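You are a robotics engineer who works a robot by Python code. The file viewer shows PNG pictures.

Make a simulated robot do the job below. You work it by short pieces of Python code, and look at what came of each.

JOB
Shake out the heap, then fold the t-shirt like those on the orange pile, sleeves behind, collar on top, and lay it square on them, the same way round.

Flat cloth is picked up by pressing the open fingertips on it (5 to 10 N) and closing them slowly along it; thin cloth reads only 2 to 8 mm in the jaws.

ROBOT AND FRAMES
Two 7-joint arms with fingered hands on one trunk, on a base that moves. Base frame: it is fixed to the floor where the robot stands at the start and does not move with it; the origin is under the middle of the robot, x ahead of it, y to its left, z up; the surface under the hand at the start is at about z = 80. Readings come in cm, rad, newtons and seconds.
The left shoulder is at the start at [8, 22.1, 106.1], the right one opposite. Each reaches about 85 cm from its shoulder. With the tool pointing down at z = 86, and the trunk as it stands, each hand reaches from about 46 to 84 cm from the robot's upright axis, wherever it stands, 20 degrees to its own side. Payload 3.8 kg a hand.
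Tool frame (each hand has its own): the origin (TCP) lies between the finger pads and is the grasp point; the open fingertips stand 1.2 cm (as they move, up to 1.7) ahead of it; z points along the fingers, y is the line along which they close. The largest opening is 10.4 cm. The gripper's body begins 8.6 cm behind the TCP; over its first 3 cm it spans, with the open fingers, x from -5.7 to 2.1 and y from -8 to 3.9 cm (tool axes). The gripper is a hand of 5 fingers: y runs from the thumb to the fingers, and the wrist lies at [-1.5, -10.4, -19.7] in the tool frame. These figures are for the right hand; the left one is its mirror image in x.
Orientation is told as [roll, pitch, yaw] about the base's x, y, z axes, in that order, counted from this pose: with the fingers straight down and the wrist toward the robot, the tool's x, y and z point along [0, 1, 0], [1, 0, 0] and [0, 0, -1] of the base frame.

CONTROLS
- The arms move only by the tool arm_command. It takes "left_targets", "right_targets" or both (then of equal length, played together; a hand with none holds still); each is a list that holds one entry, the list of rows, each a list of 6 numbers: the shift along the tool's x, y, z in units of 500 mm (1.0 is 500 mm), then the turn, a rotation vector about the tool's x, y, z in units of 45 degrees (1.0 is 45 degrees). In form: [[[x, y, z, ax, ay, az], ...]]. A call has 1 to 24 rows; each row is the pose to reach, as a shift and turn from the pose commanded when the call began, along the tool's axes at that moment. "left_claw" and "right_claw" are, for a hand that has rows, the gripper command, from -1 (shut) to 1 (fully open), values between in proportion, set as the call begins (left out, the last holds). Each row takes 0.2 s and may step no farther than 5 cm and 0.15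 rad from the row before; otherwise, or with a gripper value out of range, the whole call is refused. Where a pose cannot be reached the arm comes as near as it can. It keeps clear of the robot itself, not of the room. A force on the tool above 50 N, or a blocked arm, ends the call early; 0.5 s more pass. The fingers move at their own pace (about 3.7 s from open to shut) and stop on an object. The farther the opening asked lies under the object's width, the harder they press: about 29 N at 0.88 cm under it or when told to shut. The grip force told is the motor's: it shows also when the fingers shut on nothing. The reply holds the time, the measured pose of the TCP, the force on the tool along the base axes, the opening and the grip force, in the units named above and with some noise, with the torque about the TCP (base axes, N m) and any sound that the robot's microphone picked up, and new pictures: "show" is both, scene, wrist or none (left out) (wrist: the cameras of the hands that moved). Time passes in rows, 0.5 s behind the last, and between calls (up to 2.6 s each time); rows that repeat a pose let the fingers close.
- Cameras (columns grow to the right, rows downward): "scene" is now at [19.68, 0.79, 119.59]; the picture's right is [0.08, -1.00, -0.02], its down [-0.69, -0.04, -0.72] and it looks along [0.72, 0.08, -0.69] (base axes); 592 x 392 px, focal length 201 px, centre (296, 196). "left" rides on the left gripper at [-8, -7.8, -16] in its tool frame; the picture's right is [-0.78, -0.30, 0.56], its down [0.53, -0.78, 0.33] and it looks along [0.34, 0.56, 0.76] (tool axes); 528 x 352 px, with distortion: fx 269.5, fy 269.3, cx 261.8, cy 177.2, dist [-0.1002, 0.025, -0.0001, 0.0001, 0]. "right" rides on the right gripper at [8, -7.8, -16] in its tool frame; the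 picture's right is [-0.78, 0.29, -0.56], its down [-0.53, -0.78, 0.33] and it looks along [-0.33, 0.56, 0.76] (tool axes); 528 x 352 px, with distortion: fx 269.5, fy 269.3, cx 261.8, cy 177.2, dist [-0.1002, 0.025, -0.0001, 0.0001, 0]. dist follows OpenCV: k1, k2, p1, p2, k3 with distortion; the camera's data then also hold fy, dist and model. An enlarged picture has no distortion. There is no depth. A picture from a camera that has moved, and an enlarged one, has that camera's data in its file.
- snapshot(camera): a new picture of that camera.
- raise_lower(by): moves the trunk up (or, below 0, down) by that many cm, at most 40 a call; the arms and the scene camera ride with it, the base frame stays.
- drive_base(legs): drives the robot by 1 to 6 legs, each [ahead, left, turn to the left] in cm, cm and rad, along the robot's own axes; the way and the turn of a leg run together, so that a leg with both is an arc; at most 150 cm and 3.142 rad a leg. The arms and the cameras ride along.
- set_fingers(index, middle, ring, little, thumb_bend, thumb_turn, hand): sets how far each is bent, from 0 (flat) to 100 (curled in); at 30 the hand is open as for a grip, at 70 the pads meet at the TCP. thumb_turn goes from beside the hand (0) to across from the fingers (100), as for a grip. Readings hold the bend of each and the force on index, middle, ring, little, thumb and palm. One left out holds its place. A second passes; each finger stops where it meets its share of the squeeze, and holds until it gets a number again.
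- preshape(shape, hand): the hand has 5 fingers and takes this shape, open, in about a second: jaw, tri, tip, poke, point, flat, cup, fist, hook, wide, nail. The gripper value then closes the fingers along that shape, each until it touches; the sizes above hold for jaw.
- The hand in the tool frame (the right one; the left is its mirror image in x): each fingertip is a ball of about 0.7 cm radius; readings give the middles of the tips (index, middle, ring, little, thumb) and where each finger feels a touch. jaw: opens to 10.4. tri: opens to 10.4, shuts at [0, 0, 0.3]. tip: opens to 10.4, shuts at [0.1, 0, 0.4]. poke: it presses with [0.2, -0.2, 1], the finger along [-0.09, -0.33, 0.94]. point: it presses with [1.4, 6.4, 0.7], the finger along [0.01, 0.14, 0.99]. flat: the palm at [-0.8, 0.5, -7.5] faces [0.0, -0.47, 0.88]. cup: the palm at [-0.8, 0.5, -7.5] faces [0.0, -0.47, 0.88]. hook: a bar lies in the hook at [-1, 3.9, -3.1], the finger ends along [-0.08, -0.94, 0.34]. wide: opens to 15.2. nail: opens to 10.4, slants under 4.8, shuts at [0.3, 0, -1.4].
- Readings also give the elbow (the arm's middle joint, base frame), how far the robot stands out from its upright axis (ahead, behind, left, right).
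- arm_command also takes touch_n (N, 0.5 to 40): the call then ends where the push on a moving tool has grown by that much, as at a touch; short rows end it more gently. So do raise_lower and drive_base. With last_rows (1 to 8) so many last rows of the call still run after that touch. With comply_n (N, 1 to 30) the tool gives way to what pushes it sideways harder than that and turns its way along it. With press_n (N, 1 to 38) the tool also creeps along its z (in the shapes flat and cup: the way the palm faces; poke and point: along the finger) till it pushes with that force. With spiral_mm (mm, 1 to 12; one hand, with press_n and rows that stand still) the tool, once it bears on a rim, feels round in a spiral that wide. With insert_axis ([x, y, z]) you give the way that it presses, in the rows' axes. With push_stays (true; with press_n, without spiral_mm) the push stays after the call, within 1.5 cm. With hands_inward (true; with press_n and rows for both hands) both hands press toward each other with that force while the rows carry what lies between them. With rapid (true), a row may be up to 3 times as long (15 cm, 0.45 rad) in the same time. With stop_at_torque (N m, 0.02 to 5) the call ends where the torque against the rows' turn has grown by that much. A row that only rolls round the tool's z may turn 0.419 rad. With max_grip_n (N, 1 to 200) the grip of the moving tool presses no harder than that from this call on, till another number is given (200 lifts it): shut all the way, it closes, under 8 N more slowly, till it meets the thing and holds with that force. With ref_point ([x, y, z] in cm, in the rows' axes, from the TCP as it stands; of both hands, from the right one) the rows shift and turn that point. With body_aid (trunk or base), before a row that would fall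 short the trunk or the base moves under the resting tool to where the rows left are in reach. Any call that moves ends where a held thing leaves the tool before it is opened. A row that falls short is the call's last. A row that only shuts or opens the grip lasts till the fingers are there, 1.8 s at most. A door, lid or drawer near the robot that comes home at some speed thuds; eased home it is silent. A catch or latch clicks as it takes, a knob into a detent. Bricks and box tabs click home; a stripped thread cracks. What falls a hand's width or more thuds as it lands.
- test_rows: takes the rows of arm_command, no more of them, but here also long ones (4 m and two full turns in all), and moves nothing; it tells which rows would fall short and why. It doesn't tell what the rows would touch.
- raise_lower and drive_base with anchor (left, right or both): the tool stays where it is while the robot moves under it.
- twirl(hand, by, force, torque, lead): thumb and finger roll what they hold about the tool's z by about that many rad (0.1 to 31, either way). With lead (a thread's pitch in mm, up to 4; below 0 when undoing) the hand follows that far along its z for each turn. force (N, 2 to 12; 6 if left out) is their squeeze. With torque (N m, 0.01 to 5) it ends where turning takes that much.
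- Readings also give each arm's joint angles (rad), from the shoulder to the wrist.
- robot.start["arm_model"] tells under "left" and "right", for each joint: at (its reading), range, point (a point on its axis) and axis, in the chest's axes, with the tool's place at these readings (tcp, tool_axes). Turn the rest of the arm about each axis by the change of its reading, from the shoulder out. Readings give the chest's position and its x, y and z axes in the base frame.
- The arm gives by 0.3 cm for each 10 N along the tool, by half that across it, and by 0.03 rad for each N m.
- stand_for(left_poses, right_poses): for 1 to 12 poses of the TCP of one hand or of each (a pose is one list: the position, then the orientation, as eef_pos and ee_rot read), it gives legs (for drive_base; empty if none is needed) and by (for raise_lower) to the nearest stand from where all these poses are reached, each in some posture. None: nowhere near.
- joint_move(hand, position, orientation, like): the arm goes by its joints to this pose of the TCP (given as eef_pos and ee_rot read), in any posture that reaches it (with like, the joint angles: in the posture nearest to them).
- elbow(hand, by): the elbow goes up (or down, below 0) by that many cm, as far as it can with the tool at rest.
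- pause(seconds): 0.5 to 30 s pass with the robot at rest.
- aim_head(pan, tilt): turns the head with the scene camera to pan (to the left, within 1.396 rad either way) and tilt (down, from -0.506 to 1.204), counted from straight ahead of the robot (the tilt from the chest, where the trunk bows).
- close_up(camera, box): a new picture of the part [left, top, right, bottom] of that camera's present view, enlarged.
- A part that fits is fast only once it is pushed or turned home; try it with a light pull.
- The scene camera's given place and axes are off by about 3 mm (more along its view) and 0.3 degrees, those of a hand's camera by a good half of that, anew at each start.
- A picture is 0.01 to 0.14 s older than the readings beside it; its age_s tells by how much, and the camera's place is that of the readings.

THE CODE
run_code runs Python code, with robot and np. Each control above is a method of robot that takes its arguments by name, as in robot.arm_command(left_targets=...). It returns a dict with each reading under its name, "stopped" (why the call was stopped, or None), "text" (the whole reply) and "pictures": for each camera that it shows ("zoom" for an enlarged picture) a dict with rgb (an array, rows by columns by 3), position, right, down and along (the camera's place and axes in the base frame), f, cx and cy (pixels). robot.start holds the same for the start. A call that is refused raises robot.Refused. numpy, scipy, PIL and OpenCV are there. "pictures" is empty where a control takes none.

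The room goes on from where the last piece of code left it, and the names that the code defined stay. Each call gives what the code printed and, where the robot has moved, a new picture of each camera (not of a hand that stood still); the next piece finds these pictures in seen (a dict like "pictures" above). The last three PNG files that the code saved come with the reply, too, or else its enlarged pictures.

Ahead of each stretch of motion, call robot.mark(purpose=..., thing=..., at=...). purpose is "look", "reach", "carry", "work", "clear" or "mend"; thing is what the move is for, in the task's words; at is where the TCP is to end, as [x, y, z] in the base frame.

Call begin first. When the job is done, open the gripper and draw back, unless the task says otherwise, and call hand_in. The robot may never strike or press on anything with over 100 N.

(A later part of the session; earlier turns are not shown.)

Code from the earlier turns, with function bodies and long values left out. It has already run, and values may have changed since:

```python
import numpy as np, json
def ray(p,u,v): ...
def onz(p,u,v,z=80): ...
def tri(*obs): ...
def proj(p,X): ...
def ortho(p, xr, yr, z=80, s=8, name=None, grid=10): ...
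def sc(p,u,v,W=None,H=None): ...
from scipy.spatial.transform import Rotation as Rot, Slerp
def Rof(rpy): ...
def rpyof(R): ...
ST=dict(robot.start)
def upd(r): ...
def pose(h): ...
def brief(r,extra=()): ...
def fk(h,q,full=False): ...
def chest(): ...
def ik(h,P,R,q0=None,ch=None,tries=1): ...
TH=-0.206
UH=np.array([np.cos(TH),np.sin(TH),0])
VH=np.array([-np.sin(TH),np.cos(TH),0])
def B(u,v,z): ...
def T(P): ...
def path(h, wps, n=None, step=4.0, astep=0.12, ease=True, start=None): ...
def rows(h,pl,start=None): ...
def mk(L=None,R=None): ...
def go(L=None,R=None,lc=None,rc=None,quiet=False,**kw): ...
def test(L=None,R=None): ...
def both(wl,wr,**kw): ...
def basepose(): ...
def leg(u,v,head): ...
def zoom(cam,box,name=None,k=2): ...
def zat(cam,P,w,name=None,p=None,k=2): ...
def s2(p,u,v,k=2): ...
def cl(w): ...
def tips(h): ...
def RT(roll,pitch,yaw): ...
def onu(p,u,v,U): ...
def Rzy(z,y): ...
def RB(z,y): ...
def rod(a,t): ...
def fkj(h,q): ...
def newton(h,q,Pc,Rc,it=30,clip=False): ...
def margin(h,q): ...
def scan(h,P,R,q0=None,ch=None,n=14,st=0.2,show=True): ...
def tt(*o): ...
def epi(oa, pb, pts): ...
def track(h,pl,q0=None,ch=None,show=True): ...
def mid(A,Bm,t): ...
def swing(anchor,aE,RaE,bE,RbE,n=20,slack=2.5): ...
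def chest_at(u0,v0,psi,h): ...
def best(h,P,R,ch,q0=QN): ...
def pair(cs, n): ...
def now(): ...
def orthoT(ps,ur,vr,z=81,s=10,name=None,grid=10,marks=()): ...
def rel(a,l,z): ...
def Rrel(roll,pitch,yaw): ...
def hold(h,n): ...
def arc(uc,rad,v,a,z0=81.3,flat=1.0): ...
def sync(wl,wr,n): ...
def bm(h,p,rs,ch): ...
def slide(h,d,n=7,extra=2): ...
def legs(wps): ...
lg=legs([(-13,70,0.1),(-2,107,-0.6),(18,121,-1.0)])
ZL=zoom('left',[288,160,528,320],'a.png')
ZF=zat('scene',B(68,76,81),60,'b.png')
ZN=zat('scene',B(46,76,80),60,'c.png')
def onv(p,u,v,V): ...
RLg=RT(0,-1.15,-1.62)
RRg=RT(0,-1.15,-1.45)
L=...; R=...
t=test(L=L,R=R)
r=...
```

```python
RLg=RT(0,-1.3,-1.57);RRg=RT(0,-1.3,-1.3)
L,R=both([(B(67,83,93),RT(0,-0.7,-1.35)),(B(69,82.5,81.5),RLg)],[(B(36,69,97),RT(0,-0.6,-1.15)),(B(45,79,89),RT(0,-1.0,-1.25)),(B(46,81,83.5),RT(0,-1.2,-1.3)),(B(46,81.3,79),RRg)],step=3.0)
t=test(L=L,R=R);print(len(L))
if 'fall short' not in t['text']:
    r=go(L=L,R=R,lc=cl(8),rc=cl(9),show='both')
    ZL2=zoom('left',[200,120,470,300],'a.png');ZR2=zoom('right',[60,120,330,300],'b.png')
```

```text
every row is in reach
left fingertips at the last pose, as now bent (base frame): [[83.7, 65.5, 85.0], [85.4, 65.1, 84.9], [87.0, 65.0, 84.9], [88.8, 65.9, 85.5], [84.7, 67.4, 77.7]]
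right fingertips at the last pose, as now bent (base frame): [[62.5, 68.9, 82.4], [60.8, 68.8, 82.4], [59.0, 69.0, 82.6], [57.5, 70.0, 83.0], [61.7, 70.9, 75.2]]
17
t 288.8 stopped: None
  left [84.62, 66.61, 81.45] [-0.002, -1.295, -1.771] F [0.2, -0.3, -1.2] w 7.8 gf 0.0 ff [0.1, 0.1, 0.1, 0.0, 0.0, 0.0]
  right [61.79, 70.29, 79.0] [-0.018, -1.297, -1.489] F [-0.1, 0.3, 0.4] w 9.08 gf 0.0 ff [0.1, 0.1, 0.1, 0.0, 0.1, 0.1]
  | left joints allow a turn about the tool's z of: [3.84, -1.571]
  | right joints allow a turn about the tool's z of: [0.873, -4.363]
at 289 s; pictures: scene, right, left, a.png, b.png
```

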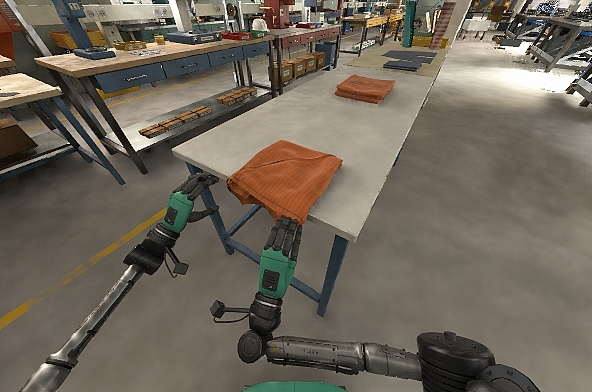

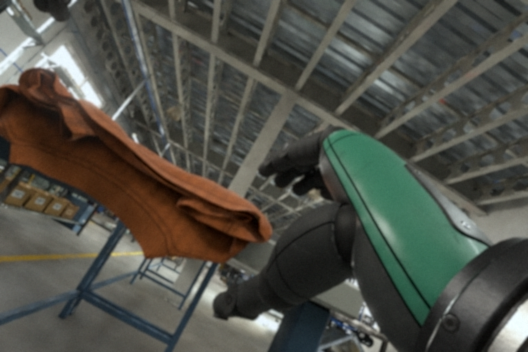

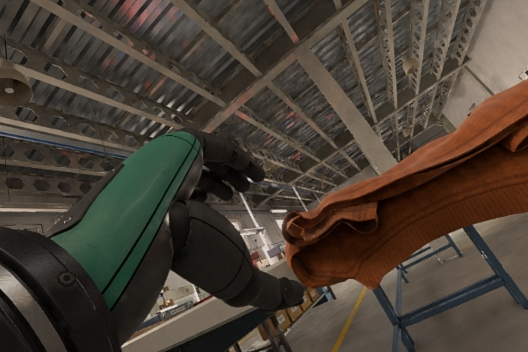

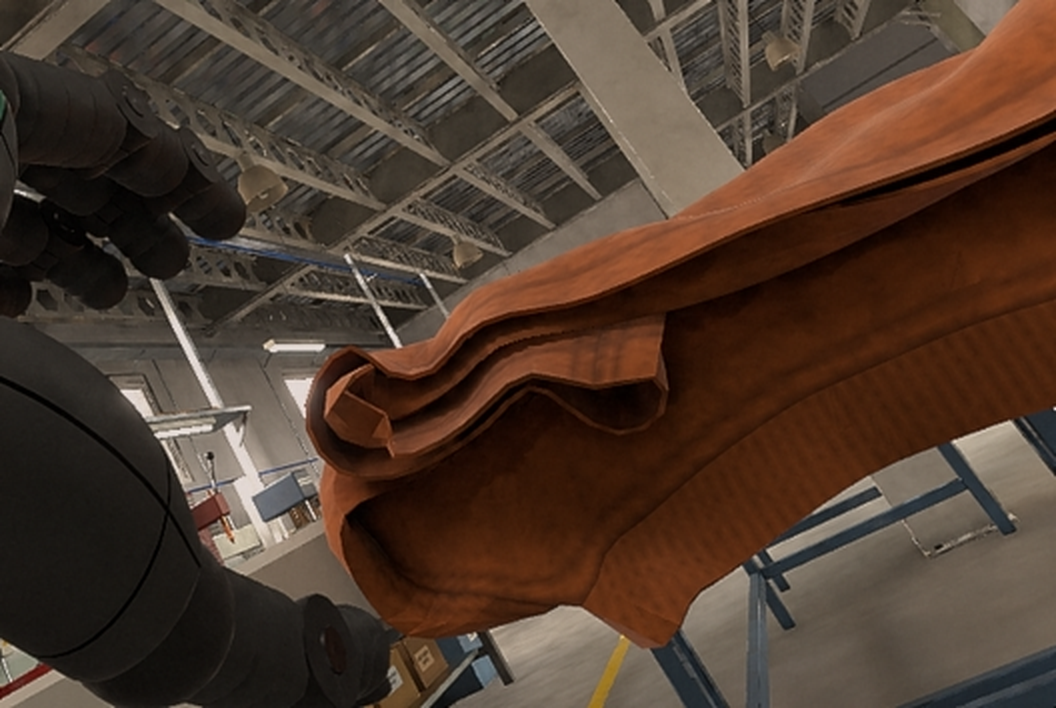

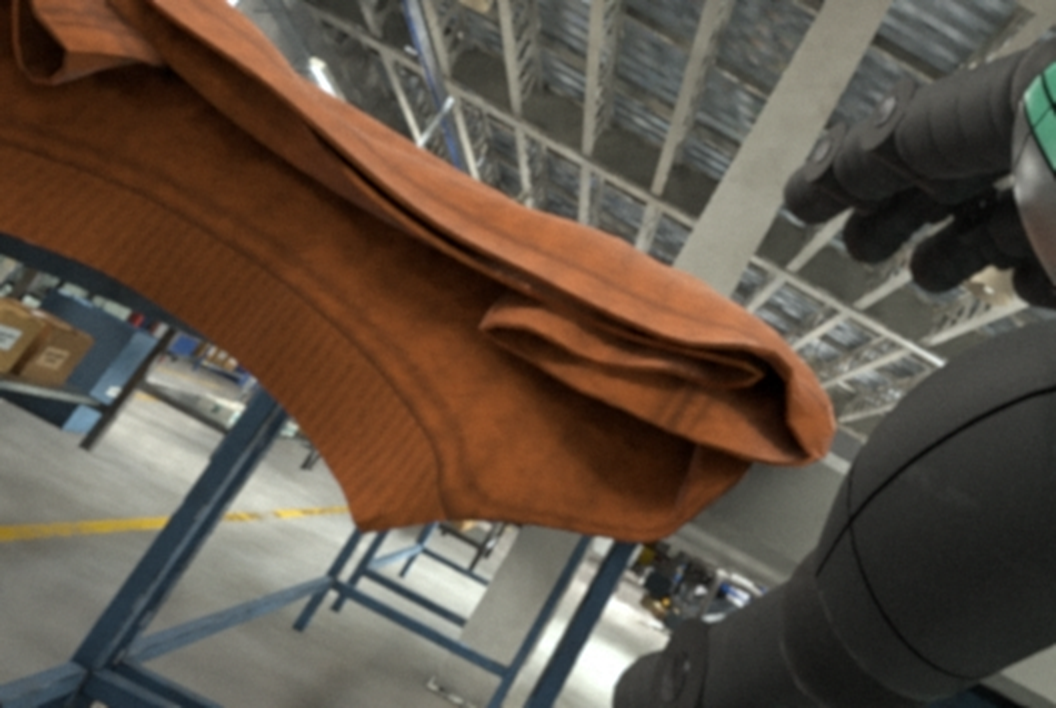

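```python
print('near shoulder corner',tt(s2(ZN,562,580),s2(ZR2,670,535)))
print('near rib base',tt(s2(ZN,287,551),s2(ZR2,445,520)))
print('near neck tip',tt(s2(ZN,205,560),s2(ZR2,362,532)))
print('near hem corner',tt(s2(ZN,650,560),s2(ZR2,815,460)))
print('near hem top',tt(s2(ZN,605,440),s2(ZR2,755,345)))
print('far shoulder corner',tt(s2(ZF,425,398),s2(ZL2,345,515)))
print('far shoulder low',tt(s2(ZF,510,510),s2(ZL2,410,637)))
print('far rib base',tt(s2(ZF,678,657),s2(ZL2,583,605)))
print('far neck tip',tt(s2(ZF,738,757),s2(ZL2,660,647)))
print('far hem top',tt(s2(ZF,478,232),s2(ZL2,352,348)))
print('far flap tip',tt(s2(ZF,793,632),s2(ZL2,655,378)))
print([T(x).round(1).tolist() for x in tips('left')]);print([T(x).round(1).tolist() for x in tips('right')])
```

```text
near shoulder corner ([46.3, 76.3, 76.2], [0.06, 0.06])
near rib base ([50.9, 76.9, 74.3], [0.04, 0.04])
near neck tip ([52.3, 77.1, 73.3], [0.07, 0.07])
near hem corner ([44.2, 77.3, 79.1], [0.11, 0.11])
near hem top ([46.0, 76.7, 80.7], [0.64, 0.64])
far shoulder corner ([71.6, 76.2, 79.4], [0.35, 0.35])
far shoulder low ([71.8, 75.2, 76.1], [0.25, 0.25])
far rib base ([67.5, 75.9, 75.3], [0.35, 0.35])
far neck tip ([66.3, 76.2, 73.9], [0.25, 0.25])
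far hem top ([69.7, 75.5, 83.1], [0.5, 0.5])
far flap tip ([63.4, 76.8, 78.8], [0.31, 0.31])
[[68.7, 80.9, 85.9], [70.3, 80.9, 85.9], [71.9, 81.1, 86.0], [73.5, 82.7, 86.5], [69.3, 83.5, 76.7]]
[[47.2, 79.9, 83.9], [45.5, 79.5, 83.9], [43.9, 79.3, 84.1], [41.9, 80.5, 84.5], [45.7, 82.5, 73.8]]
at 289 s; pictures: none, as the robot has not moved
```

```python
L,R=both([(B(69.3,80,79.7),RLg),(B(69.3,73.1,79.5),RLg)],[(B(47,79.5,78.6),RRg),(B(47.6,73.3,78.5),RRg)],step=1.3)
L=path('left',[(B(69.1,82,80.2),RLg)],n=4,ease=False);R=path('right',[(B(46.5,81,78.7),RRg)],n=4,ease=False)
L+=path('left',[(B(69.3,79,79.6),RLg),(B(69.3,73.1,79.5),RLg)],n=8,start=L[-1]);R+=path('right',[(B(47.3,78.5,78.5),RRg),(B(47.6,73.3,78.5),RRg)],n=8,start=R[-1])
t=test(L=L,R=R)
if 'fall short' not in t['text']:
    r=go(L=L,R=R,lc=1,rc=cl(9.2),show='both')
    ZL2=zoom('left',[170,120,440,300],'a.png');ZR2=zoom('right',[90,140,360,320],'b.png')
    print([T(x).round(1).tolist() for x in tips('left')]);print([T(x).round(1).tolist() for x in tips('right')])
```

```text
every row is in reach
left fingertips at the last pose, as now bent (base frame): [[81.8, 56.1, 84.0], [83.4, 55.6, 83.9], [85.1, 55.6, 84.0], [86.9, 56.7, 84.5], [82.9, 58.4, 74.8]]
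right fingertips at the last pose, as now bent (base frame): [[62.3, 60.2, 83.4], [60.6, 60.1, 83.4], [58.9, 60.4, 83.6], [57.3, 61.9, 83.9], [61.5, 63.1, 73.3]]
t 291.7 stopped: None
  left [82.67, 57.36, 79.45] [-0.014, -1.307, -1.761] F [0.3, -0.2, -0.9] w 9.89 gf 0.2 ff [0.0, 0.0, 0.1, 0.0, 0.0, 0.1]
  right [61.63, 61.94, 78.44] [0.009, -1.302, -1.511] F [0.3, 0.6, 0.1] w 9.27 gf 0.0 ff [0.0, 0.0, 0.1, 0.0, 0.1, 0.0]
  | left joints allow a turn about the tool's z of: [3.84, -1.396]
  | right joints allow a turn about the tool's z of: [1.396, -4.887]
[[68.6, 71.4, 85.0], [70.3, 71.1, 85.1], [71.9, 71.4, 85.1], [73.5, 73.4, 85.5], [69.2, 74.3, 73.7]]
[[48.7, 71.7, 83.4], [47.1, 71.2, 83.5], [45.4, 71.1, 83.7], [43.5, 72.2, 83.8], [47.4, 74.3, 73.2]]
at 292 s; pictures: scene, right, left, a.png, b.png
```

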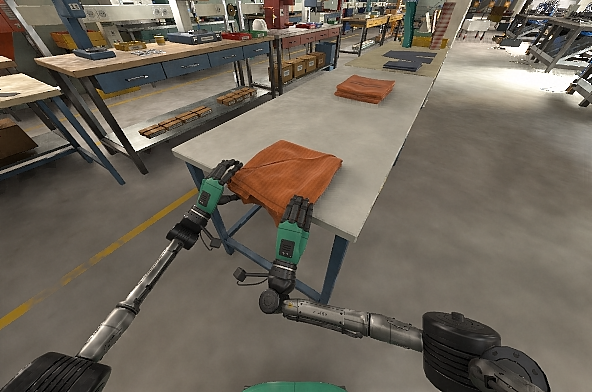

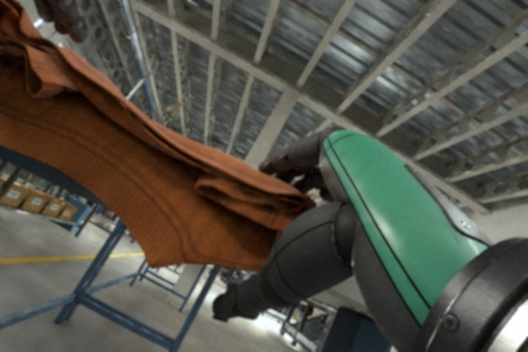

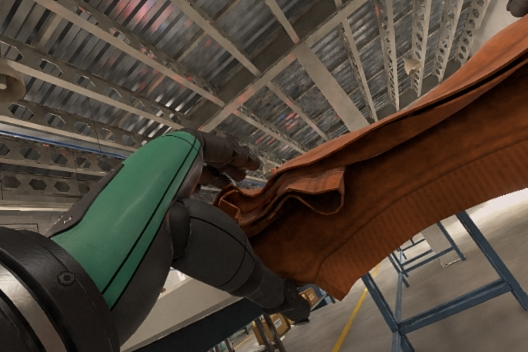

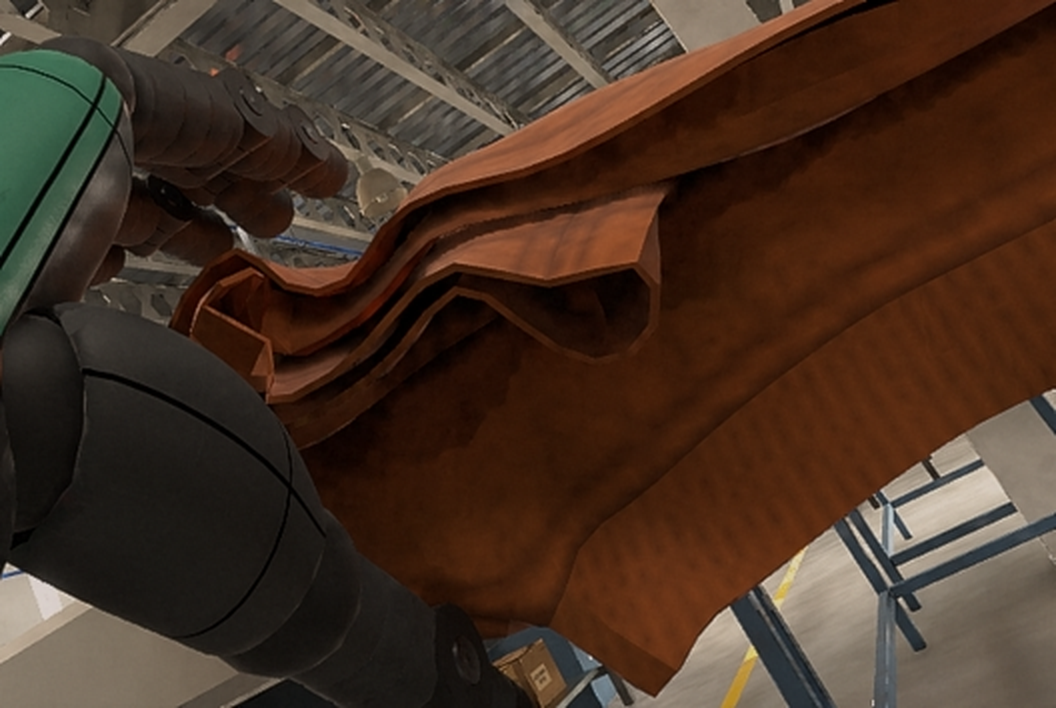

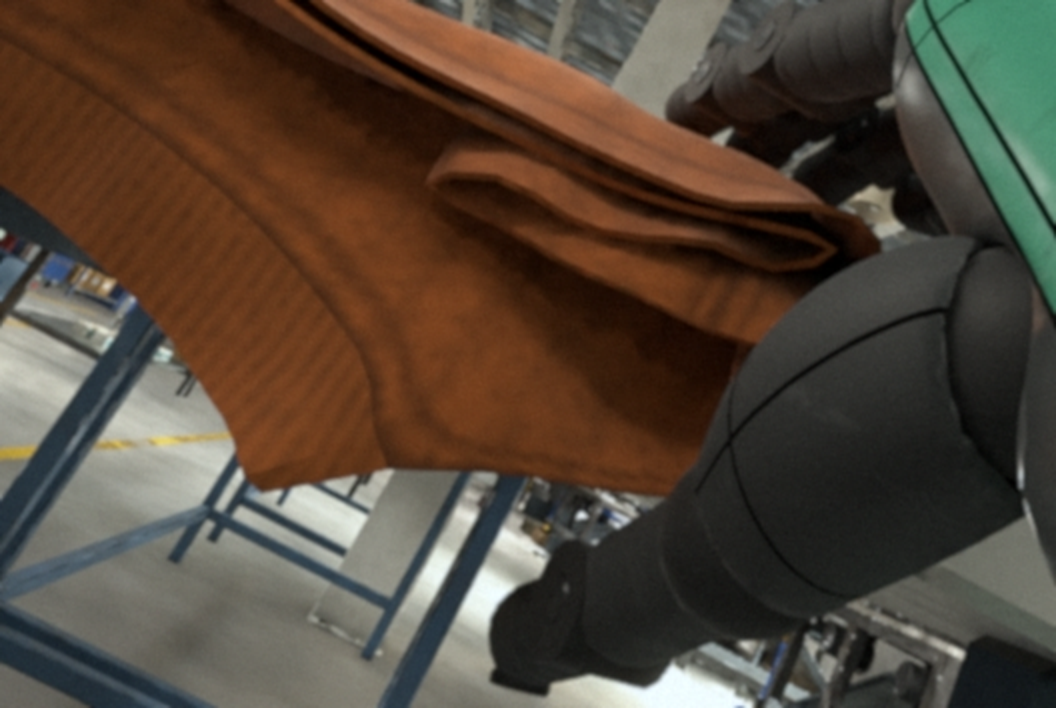

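```python
import inspect
print(ST.keys())
for h in ['left','right']:
    print(h, pose(h), T(pose(h)[0]))
print(basepose())
from PIL import Image
for c in ['scene','left','right']:
    p=robot.snapshot(camera=c)['pictures'][c]
    Image.fromarray(p['rgb']).resize((p['rgb'].shape[1]*2,p['rgb'].shape[0]*2)).save(f'cur_{c}.png')
```

```text
dict_keys(['stopped', 'text', 'time', 'left_eef_pos', 'left_ee_rot', 'left_ft_force', 'left_ft_torque', 'left_grip_width', 'left_grip_force', 'left_shape', 'left_bend', 'left_finger forces', 'left_fingertips', 'left_joint angles', 'left_elbow', 'right_eef_pos', 'right_ee_rot', 'right_ft_force', 'right_ft_torque', 'right_grip_width', 'right_grip_force', 'right_shape', 'right_bend', 'right_finger forces', 'right_fingertips', 'right_joint angles', 'right_elbow', 'trunk travel left (down, up)', 'robot x, y, heading', 'stands out', 'chest position', 'chest axes', 'head pan, tilt', 'pictures', 'arm_model', "right joints allow a turn about the tool's z of", 'right_touch', 'stopped in row 5 (right hand)', 'left_mean force', 'right_mean force', "left joints allow a turn about the tool's z of"])
left (array([82.67, 57.36, 79.45]), array([[ 0.97931434, -0.04929662, -0.19624798],
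       [-0.20231189, -0.25604504, -0.94525702],
       [-0.00365034,  0.96540705, -0.26072187]])) [69.18933684 73.05706104 79.45      ]
right (array([61.63, 61.94, 78.44]), array([[ 0.99765378,  0.01587072,  0.06659623],
       [ 0.06841947, -0.26509653, -0.96179135],
       [ 0.00239011,  0.96409126, -0.26556042]])) [47.65736586 73.23657542 78.44      ]
[ 42.33  114.34   -1.218]
at 292 s; pictures: cur_scene.png, cur_left.png, cur_right.png
```

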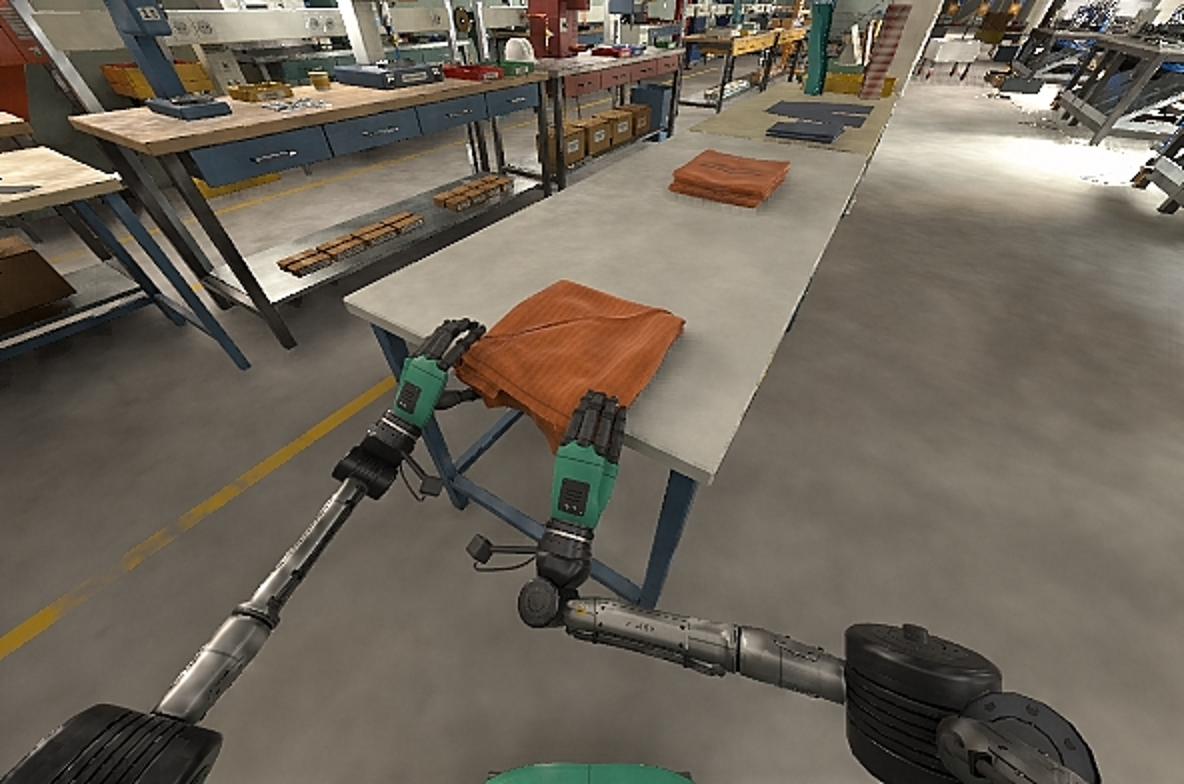

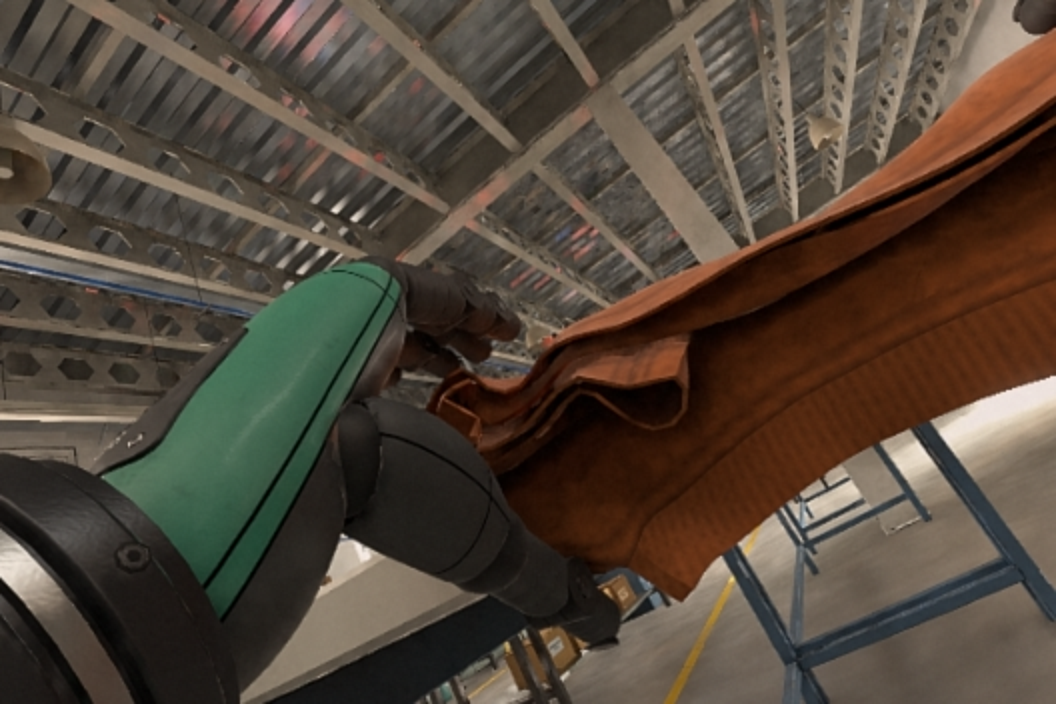

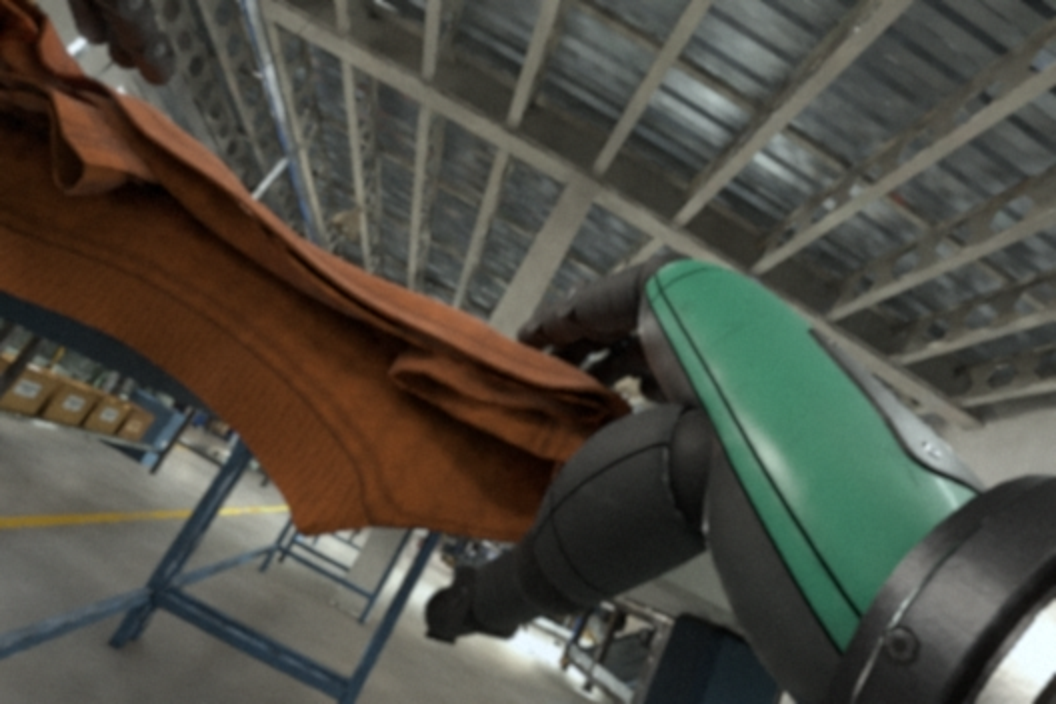

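```python
robot.mark(purpose="reach",thing="folded t-shirt: collar-end corners",at=[float(x) for x in B(58.3,74.5,81.6)])
def closing(h,tgt,n=18,extra=3):
    P,Rr=pose(h);a=T(P);out=[]
    for i in range(1,n+1):
        f=i/n;fv=min(1,f/0.55)
        out.append((B(a[0]+(tgt[0]-a[0])*f,a[1]+(tgt[1]-a[1])*fv,a[2]+(tgt[2]-a[2])*f),Rr))
    return out+[out[-1]]*extra
L=closing('left',(69.2,74.5,81.3));R=closing('right',(47.4,74.5,81.7))
t=test(L,R)
if 'fall short' not in t['text']:
    r=go(L,R,lc=-1,rc=-1)
    print(tips('left'));print(tips('right'))
    for c in ['left','right']:
        p=robot.snapshot(camera=c)['pictures'][c]
        Image.fromarray(p['rgb']).resize((p['rgb'].shape[1]*2,p['rgb'].shape[0]*2)).save(f'cur_{c}.png')
    zat('scene',B(58,68,81),170,'z1.png')
```

```text
every row is in reach
left fingertips at the last pose, as now bent (base frame): [[82.1, 57.3, 86.9], [83.7, 56.7, 86.9], [85.3, 56.7, 87.0], [87.3, 58.3, 87.4], [83.3, 60.2, 75.6]]
right fingertips at the last pose, as now bent (base frame): [[62.3, 61.5, 86.7], [60.6, 61.4, 86.7], [58.9, 61.6, 86.9], [57.3, 63.1, 87.2], [61.5, 64.4, 76.4]]
t 296.1 stopped: None
  left [83.03, 58.79, 81.41] [-0.016, -1.307, -1.761] F [-0.2, -0.2, -0.9] w 0.0 gf 29.3 ff [0.0, 0.1, 0.0, 0.0, 0.0, 0.0]
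  right [61.66, 63.29, 81.74] [0.007, -1.302, -1.51] F [0.3, -0.1, 1.0] w 0.0 gf 29.3 ff [0.0, 0.1, 0.0, 0.0, 0.1, 0.0]
  | left joints allow a turn about the tool's z of: [4.014, -1.396]
  | right joints allow a turn about the tool's z of: [1.571, -4.712]
[[82.27265771 58.43365487 81.74294265]
 [83.98194489 58.10510231 81.82595202]
 [85.65178417 58.1364882  81.401627  ]
 [87.43773549 59.09588441 81.9751571 ]
 [82.96654133 58.86022447 79.86127746]]
[[62.39053312 62.54936526 82.3435574 ]
 [60.40769866 62.52615287 82.27700922]
 [58.86227234 63.0098373  81.87575262]
 [57.28651568 64.06881366 82.24515761]
 [61.85754783 63.21663568 80.58592352]]
at 297 s; pictures: scene, right, left, cur_left.png, cur_right.png, z1.png
```

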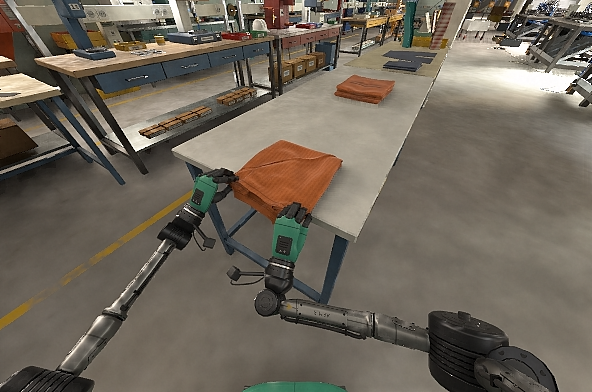

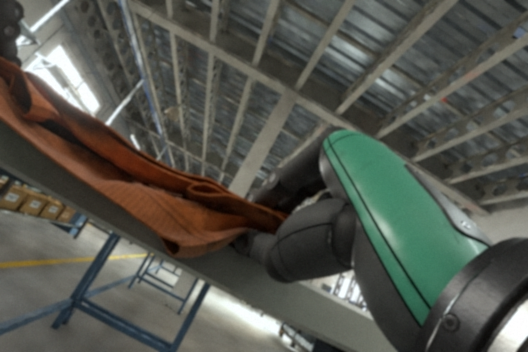

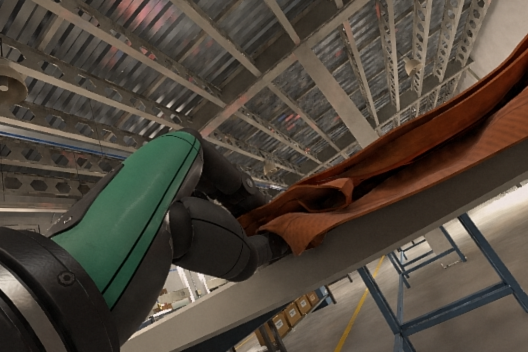

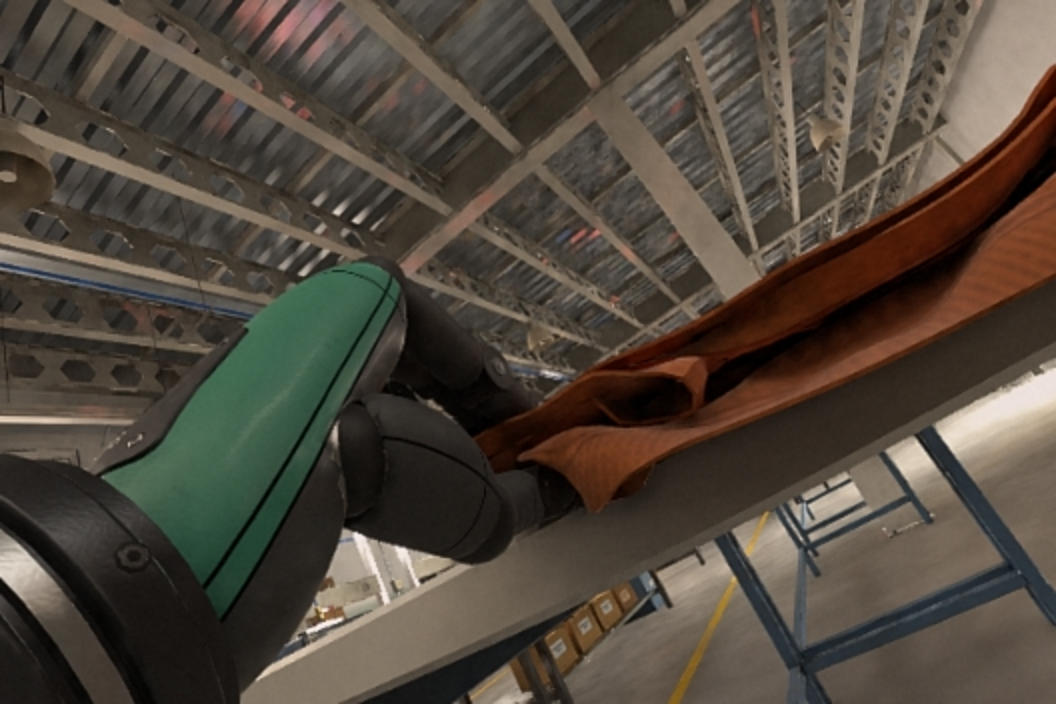

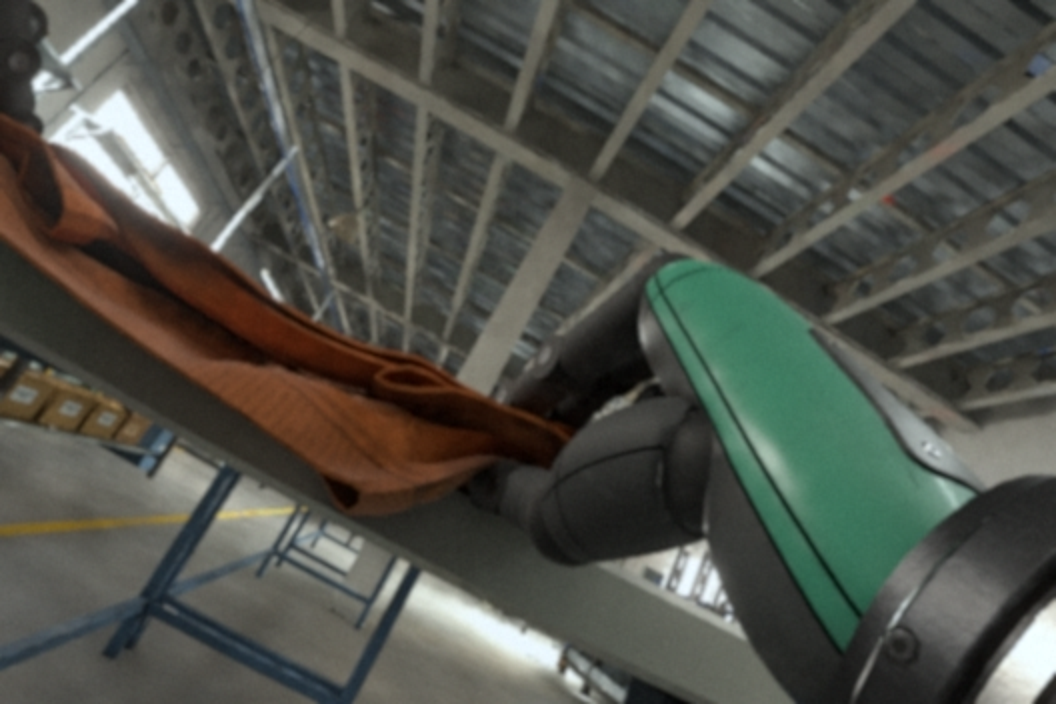

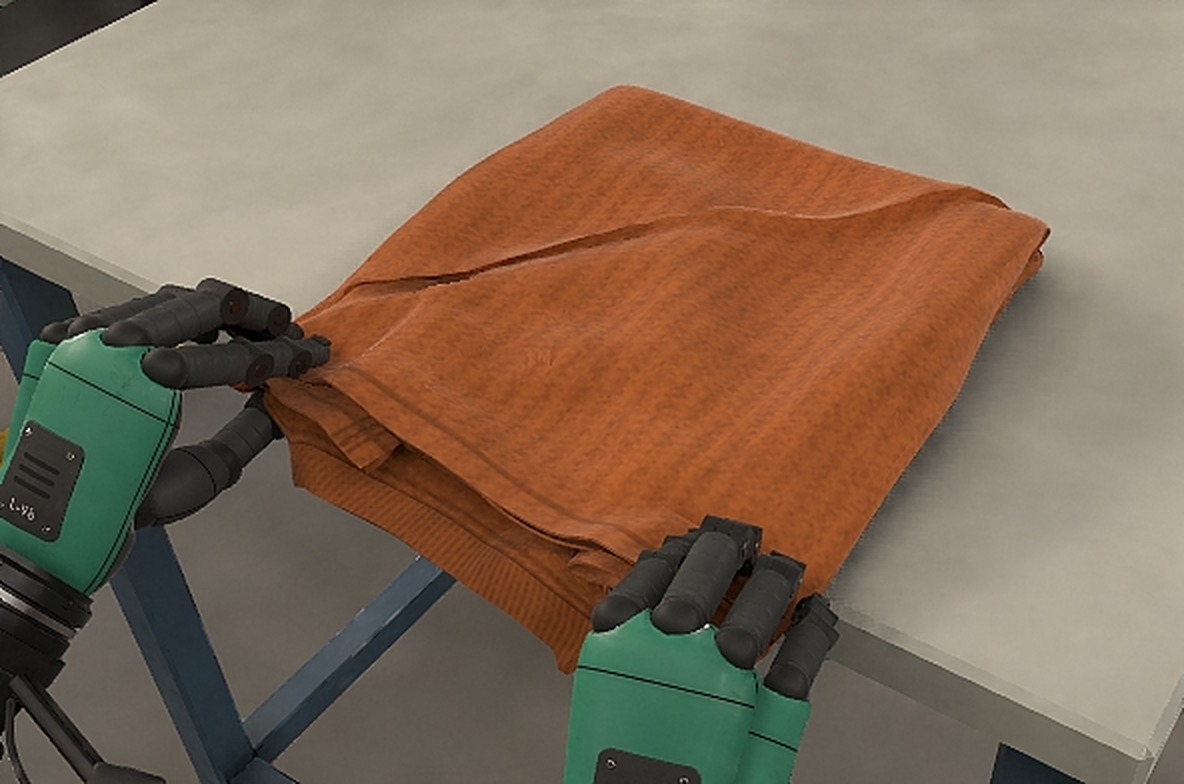

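```python
import time
RL0=pose('left')[1].copy();RR0=pose('right')[1].copy()
PL0=T(pose('left')[0]);PR0=T(pose('right')[0]);print(PL0,PR0)
def RP(h,p,roll=0.0):
    R_=Rot.from_rotvec(UH*(p+1.3)).as_matrix()@(RL0 if h=='left' else RR0)
    if roll: R_=R_@Rot.from_rotvec([0,roll,0]).as_matrix()
    return R_
print(np.round(RP('left',0),2),np.round(RP('right',0),2))
print('roll dir', T(RP('left',0,0.2)[:,2]))
t0=time.time()
keys=[(-15,116,-0.4),(-19,112,-0.3),(-28,104,-0.1),(-37,96,0.1),(-44,89.5,0.3),(-50,89.5,0.2)]
for (u0,v0,psi,h) in [(4,-2,-0.87,8),(4,-8,-0.8,8),(4,-12,-0.7,8),(4,-12,-0.7,0),(4,-16,-0.6,5),(4,-16,-0.87,0)]:
    ch=chest_at(u0,v0,psi,h)
    print((u0,v0,psi,h),'L',[best('left',B(75,v,z),RP('left',p),ch)[0] for v,z,p in keys],'R',[best('right',B(53.2,v,z),RP('right',p),ch)[0] for v,z,p in keys],round(time.time()-t0,1))
print(ST['stands out'],ST['trunk travel left (down, up)'],ST['chest position'],ST['chest axes'])
```

```text
[69.24922439 74.53046304 81.41      ] [47.4105943  74.56416866 81.74      ]
[[ 0.98 -0.2  -0.  ]
 [-0.2  -0.98 -0.01]
 [-0.    0.01 -1.  ]] [[ 0.96 -0.14  0.26]
 [-0.13 -0.99 -0.05]
 [ 0.26  0.01 -0.97]]
roll dir [ 0.19793252 -0.00607703 -0.98019681]
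(4, -2, -0.87, 8) L [0.71, 0.75, 0.83, -9, -9, -9] R [-0.47, -0.26, 0.05, 0.27, 0.33, 0.31] 0.1
(4, -8, -0.8, 8) L [0.64, 0.69, 0.81, 0.42, -9, -9] R [-9, -0.37, 0.01, 0.29, 0.43, 0.46] 0.2
(4, -12, -0.7, 8) L [0.59, 0.65, 0.77, 0.41, -9, -9] R [-9, -0.4, 0.03, 0.35, 0.54, 0.59] 0.4
(4, -12, -0.7, 0) L [0.5, 0.57, 0.68, 0.65, -9, -9] R [-9, -0.5, 0.03, 0.34, 0.56, 0.58] 0.5
(4, -16, -0.6, 5) L [0.51, 0.59, 0.72, 0.51, -9, -9] R [-9, -0.48, 0.04, 0.35, 0.59, 0.58] 0.6
(4, -16, -0.87, 0) L [0.33, 0.42, 0.59, 0.71, 0.66, 0.31] R [-9, -9, -0.32, 0.03, 0.26, 0.31] 0.7
[69.0, 37.0, 41.0, 34.0] [-16.7, 29.0] [43.66, 111.14, 109.03] [[0.3397, -0.915, -0.2178], [0.9375, 0.348, 0.0], [0.0758, -0.2042, 0.976]]
at 297 s; pictures: none, as the robot has not moved
```

```python
t0=time.time()
keys=[(-15,116,[-0.4,-0.1,0.2,0.45]),(-21,110,[-0.3,0,0.25,0.45]),(-28,104,[-0.2,0.1,0.35]),(-37,96,[-0.1,0.15,0.35]),(-44,89.5,[0.2]),(-49,89.5,[-0.1])]
res=[]
for u0 in [5]:
  for v0 in [-6,-10,-14,-18,-22,-26]:
    for psi in [-0.3,-0.45,-0.6,-0.75,-0.9]:
      for h in [-4,2,8]:
        ch=chest_at(u0,v0,psi,h);row=[]
        for v,z,ps in keys:
            bb=(-9,None)
            for p in ps:
                m=min(best('left',B(74.7,v,z),RP('left',p),ch)[0],best('right',B(52.9,v,z),RP('right',p),ch)[0])
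                if m>bb[0]:bb=(m,p)
            row.append(bb)
        res.append((min(x[0] for x in row),(u0,v0,psi,h),row))
  print(time.time()-t0)
res.sort(key=lambda x:-x[0])
for x in res[:14]:print(x[0],x[1],[(float(a),b) for a,b in x[2]])
```

```text
33.03504419326782
-0.29 (5, -22, -0.6, 8) [(-0.29, 0.45), (-0.01, 0.45), (0.16, 0.35), (0.4, 0.35), (0.16, 0.2), (0.29, -0.1)]
-0.3 (5, -14, -0.75, 2) [(-0.3, 0.45), (0.01, 0.45), (0.17, 0.35), (0.39, 0.35), (0.44, 0.2), (0.42, -0.1)]
-0.34 (5, -18, -0.75, 8) [(-0.34, 0.45), (-0.07, 0.45), (0.08, 0.35), (0.3, 0.35), (0.38, 0.2), (0.34, -0.1)]
-0.41 (5, -14, -0.9, 8) [(-0.41, 0.45), (-0.15, 0.45), (-0.02, 0.35), (0.17, 0.35), (0.23, 0.2), (0.21, -0.1)]
-9 (5, -6, -0.3, -4) [(-9.0, None), (-9.0, None), (-9.0, None), (-9.0, None), (-9.0, None), (-9.0, None)]
-9 (5, -6, -0.3, 2) [(-9.0, None), (-9.0, None), (-9.0, None), (-9.0, None), (-9.0, None), (-9.0, None)]
-9 (5, -6, -0.3, 8) [(0.05, -0.4), (-9.0, None), (-9.0, None), (-9.0, None), (-9.0, None), (-9.0, None)]
-9 (5, -6, -0.45, -4) [(-0.09, -0.4), (0.08, -0.3), (0.17, -0.2), (-9.0, None), (-9.0, None), (-9.0, None)]
-9 (5, -6, -0.45, 2) [(0.07, -0.1), (0.13, -0.3), (0.29, -0.2), (-9.0, None), (-9.0, None), (-9.0, None)]
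-9 (5, -6, -0.45, 8) [(0.09, -0.1), (0.17, -0.3), (0.16, -0.2), (-9.0, None), (-9.0, None), (-9.0, None)]
-9 (5, -6, -0.6, -4) [(-0.21, -0.1), (0.14, 0), (0.26, 0.1), (0.38, -0.1), (-9.0, None), (-9.0, None)]
-9 (5, -6, -0.6, 2) [(0.06, 0.2), (0.18, 0), (0.38, 0.1), (0.16, -0.1), (-9.0, None), (-9.0, None)]
-9 (5, -6, -0.6, 8) [(0.11, 0.2), (0.31, 0.25), (0.33, 0.1), (-9.0, None), (-9.0, None), (-9.0, None)]
-9 (5, -6, -0.75, -4) [(-9.0, None), (0.06, 0.25), (0.22, 0.1), (0.43, 0.15), (-9.0, None), (-9.0, None)]
at 297 s; pictures: none, as the robot has not moved
```

```python
t0=time.time()
def mm(ch,v,z,p): return float(min(best('left',B(74.7,v,z),RP('left',p),ch)[0],best('right',B(52.9,v,z),RP('right',p),ch)[0]))
res=[]
for psi in [-0.5,-0.6,-0.7,-0.8]:
  for h in [0,4,8,13]:
    b1=(-99,);b2=(-99,)
    for v0 in [-1,1,3,5,8]:
        ch=chest_at(4,v0,psi,h);m=[mm(ch,*k) for k in [(-14,117,-0.35),(-20,111,-0.25),(-26,105.5,-0.2)]]
        if min(m)>b1[0]:b1=(min(m),v0,m)
    for v0 in [-10,-13,-16,-19,-22]:
        ch=chest_at(4,v0,psi,h);m=[mm(ch,*k) for k in [(-26,105.5,-0.2),(-36,97,0.1),(-44,89.5,0.25),(-49,89.5,0.05)]]
        if min(m)>b2[0]:b2=(min(m),v0,m)
    print(psi,h,b1,b2)
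print(time.time()-t0)
```

```text
-0.5 0 (-9.0, -1, [-0.0, 0.2, -9.0]) (-9.0, -10, [0.19, -9.0, -9.0, -9.0])
-0.5 4 (-9.0, -1, [0.02, 0.22, -9.0]) (-9.0, -10, [0.18, -9.0, -9.0, -9.0])
-0.5 8 (-9.0, -1, [0.03, 0.21, -9.0]) (-9.0, -10, [0.16, -9.0, -9.0, -9.0])
-0.5 13 (-9.0, -1, [0.02, 0.16, -9.0]) (-9.0, -10, [0.18, -9.0, -9.0, -9.0])
-0.6 0 (-0.05, 1, [-0.05, 0.16, 0.33]) (-0.3, -22, [-0.3, 0.21, 0.46, 0.4])
-0.6 4 (-0.02, 1, [-0.02, 0.19, 0.31]) (-9.0, -10, [0.09, -9.0, -9.0, -9.0])
-0.6 8 (-0.01, 1, [-0.01, 0.19, 0.16]) (-9.0, -10, [0.11, -9.0, -9.0, -9.0])
-0.6 13 (-0.06, -1, [-0.06, 0.15, 0.16]) (-9.0, -10, [0.09, -9.0, -9.0, -9.0])
-0.7 0 (-0.05, 5, [-0.05, 0.15, 0.32]) (-0.32, -19, [-0.32, 0.17, 0.43, 0.41])
-0.7 4 (-0.02, 5, [-0.02, 0.18, 0.31]) (-0.31, -19, [-0.31, 0.17, 0.37, 0.16])
-0.7 8 (-0.01, 5, [-0.01, 0.18, 0.3]) (-0.43, -22, [-0.43, 0.09, 0.36, 0.28])
-0.7 13 (-0.06, 3, [-0.06, 0.14, 0.27]) (-9.0, -10, [-0.01, -9.0, -9.0, -9.0])
-0.8 0 (-0.11, 8, [-0.11, 0.12, 0.26]) (-0.34, -16, [-0.34, 0.11, 0.35, 0.37])
-0.8 4 (-0.08, 8, [-0.08, 0.13, 0.27]) (-0.33, -16, [-0.33, 0.12, 0.34, 0.36])
-0.8 8 (-0.06, 8, [-0.06, 0.13, 0.28]) (-0.44, -19, [-0.44, 0.04, 0.28, 0.29])
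-0.8 13 (-0.13, 5, [-0.13, 0.07, 0.22]) (-0.59, -22, [-0.59, -0.05, 0.19, 0.2])
11.691465854644775
at 297 s; pictures: none, as the robot has not moved
```

```python
print([np.round(j['range'],2).tolist() for j in robot.start['arm_model']['right']['joints']] if 'joints' in robot.start['arm_model']['right'] else robot.start['arm_model']['right'])
for h in [0,8,16,24]:
  for v0 in [0,5,10]:
    ch=chest_at(4,v0,-0.8,h)
    print(h,v0,[ (p,float(best('left',B(74.7,-15,116),RP('left',p),ch)[0]),float(best('right',B(52.9,-15,116),RP('right',p),ch)[0])) for p in [-1.2,-0.9,-0.6,-0.3,0,0.25]])
ch=chest_at(4,5,-0.8,8);print(best('right',B(52.9,-15,116),RP('right',-0.3),ch))
```

```text
{'at': [0.09425, 2.1677, 0.64507, 2.06682, 1.82736, -1.16745, 0.8491], 'range': [[-1.15192, 2.96706], [-0.40143, 2.56563], [-2.56563, 2.56563], [0.03491, 2.51327], [-2.86234, 2.86234], [-2.00713, 2.00713], [-3.00197, 3.00197]], 'point': [[3.97, -15.21, 0.02], [3.97, -22.11, 0.02], [3.5, -29.36, 4.92], [4.63, -45.26, 18.05], [12.72, -39.69, 22.78], [27.96, -24.28, 28.03], [32.28, -24.26, 24.62]], 'axis': [[0.0, -1.0, 0.0], [-0.9955, 0.0, -0.0944], [-0.0531, -0.8271, 0.5596], [-0.661, 0.4491, 0.6011], [0.6835, 0.6909, 0.2354], [0.4672, -0.662, 0.5861], [0.7841, 0.0038, -0.6207]], 'slides': [False, False, False, False, False, False, False], 'tcp': [43.05, -22.69, 11.59], 'tool_axes': [[-0.0019, 1.0, 0.0038], [0.9676, 0.0008, 0.2527], [0.2526, 0.0041, -0.9675]]}
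0 0 [(-1.2, 0.83, -0.41), (-0.9, 0.78, -0.41), (-0.6, 0.69, -0.38), (-0.3, 0.58, -0.33), (0, 0.39, -0.23), (0.25, -9.0, -0.13)]
0 5 [(-1.2, 0.87, -0.23), (-0.9, 0.87, -0.23), (-0.6, 0.74, -0.2), (-0.3, 0.63, -0.14), (0, 0.38, -0.08), (0.25, -9.0, -0.01)]
0 10 [(-1.2, 0.97, -0.1), (-0.9, 0.9, -0.09), (-0.6, 0.78, -0.06), (-0.3, 0.62, -0.01), (0, -9.0, 0.04), (0.25, -9.0, 0.09)]
8 0 [(-1.2, 0.77, -0.41), (-0.9, 0.81, -0.41), (-0.6, 0.78, -0.34), (-0.3, 0.7, -0.24), (0, 0.59, -0.12), (0.25, 0.4, -0.01)]
8 5 [(-1.2, 0.83, -0.23), (-0.9, 0.88, -0.23), (-0.6, 0.83, -0.18), (-0.3, 0.74, -0.09), (0, 0.56, 0.01), (0.25, -9.0, 0.09)]
8 10 [(-1.2, 0.91, -0.08), (-0.9, 0.9, -0.09), (-0.6, 0.85, -0.04), (-0.3, 0.74, 0.03), (0, 0.28, 0.12), (0.25, -9.0, 0.18)]
16 0 [(-1.2, 0.73, -0.45), (-0.9, 0.83, -0.42), (-0.6, 0.82, -0.34), (-0.3, 0.77, -0.22), (0, 0.7, -0.09), (0.25, 0.53, 0.02)]
16 5 [(-1.2, 0.83, -0.26), (-0.9, 0.87, -0.24), (-0.6, 0.87, -0.18), (-0.3, 0.8, -0.08), (0, 0.67, 0.03), (0.25, 0.11, 0.13)]
16 10 [(-1.2, 0.86, -0.11), (-0.9, 0.93, -0.09), (-0.6, 0.89, -0.04), (-0.3, 0.79, 0.04), (0, 0.34, 0.14), (0.25, -9.0, 0.21)]
24 0 [(-1.2, 0.76, -9.0), (-0.9, 0.77, -0.58), (-0.6, 0.84, -0.38), (-0.3, 0.83, -0.24), (0, 0.77, -0.1), (0.25, 0.52, 0.02)]
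24 5 [(-1.2, 0.66, -0.51), (-0.9, 0.85, -0.3), (-0.6, 0.89, -0.2), (-0.3, 0.81, -0.1), (0, 0.56, 0.02), (0.25, -9.0, 0.12)]
24 10 [(-1.2, 0.45, -0.23), (-0.9, 0.71, -0.15), (-0.6, 0.74, -0.07), (-0.3, 0.59, 0.02), (0, -9.0, 0.12), (0.25, -9.0, 0.2)]
(-0.09, array([ 2.29088359, -0.49202577, -1.59957375,  0.95502907,  1.17647222,
       -1.88422723,  2.00767412]))
at 297 s; pictures: none, as the robot has not moved
```

```python
t0=time.time()
res=[]
for roll in [0,0.12]:
 for v0 in [-9,-11,-13,-15,-17]:
  for psi in [-0.5,-0.6,-0.7,-0.8]:
    for h in [-2,3,8]:
        ch=chest_at(5,v0,psi,h)
        mr=[float(best('right',B(52.9,v,z),RP('right',p,roll),ch)[0]) for v,z,p in [(-19,113.5,0.6),(-28,104,0.5),(-44,89.5,0.35)]]
        ml=[float(best('left',B(74.7,v,z),RP('left',p,roll),ch)[0]) for v,z,p in [(-19,113.5,0.15),(-28,104,0.2),(-44.5,89.5,0.15),(-50,89.5,-0.15)]]
        res.append((min(mr+ml),roll,(v0,psi,h),mr,ml))
res.sort(key=lambda x:-x[0])
for rl in [0,0.12]:
    for x in [y for y in res if y[1]==rl][:8]:print(x)
print(time.time()-t0)
```

```text
(0.08, 0, (-17, -0.6, -2), [0.08, 0.36, 0.59], [0.29, 0.51, 0.35, 0.47])
(0.06, 0, (-15, -0.7, 3), [0.06, 0.29, 0.57], [0.37, 0.56, 0.33, 0.39])
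(0.05, 0, (-13, -0.7, -2), [0.05, 0.32, 0.59], [0.27, 0.52, 0.32, 0.45])
(0.02, 0, (-11, -0.8, 3), [0.02, 0.24, 0.49], [0.37, 0.56, 0.23, 0.32])
(0.0, 0, (-9, -0.8, -2), [0.0, 0.26, 0.52], [0.28, 0.5, 0.16, 0.39])
(-0.0, 0, (-15, -0.7, -2), [-0.0, 0.27, 0.56], [0.25, 0.5, 0.57, 0.64])
(0.0, 0, (-17, -0.7, 3), [0.0, 0.24, 0.53], [0.35, 0.54, 0.57, 0.59])
(-0.03, 0, (-13, -0.8, 3), [-0.03, 0.2, 0.46], [0.34, 0.55, 0.55, 0.58])
(0.21, 0.12, (-15, -0.6, -2), [0.21, 0.43, 0.52], [0.35, 0.56, 0.53, 0.61])
(0.21, 0.12, (-17, -0.5, -2), [0.28, 0.37, 0.44], [0.38, 0.56, 0.21, 0.4])
(0.2, 0.12, (-17, -0.6, 3), [0.2, 0.39, 0.49], [0.46, 0.66, 0.54, 0.57])
(0.19, 0.12, (-11, -0.7, -2), [0.19, 0.42, 0.66], [0.33, 0.56, 0.5, 0.58])
(0.18, 0.12, (-13, -0.7, 3), [0.18, 0.39, 0.62], [0.43, 0.66, 0.52, 0.55])
(0.18, 0.12, (-15, -0.6, 3), [0.25, 0.43, 0.53], [0.47, 0.67, 0.18, 0.31])
(0.16, 0.12, (-13, -0.6, -2), [0.27, 0.46, 0.56], [0.37, 0.57, 0.16, 0.39])
(0.16, 0.12, (-17, -0.6, -2), [0.16, 0.41, 0.49], [0.33, 0.55, 0.69, 0.75])
8.732662677764893
at 297 s; pictures: none, as the robot has not moved
```

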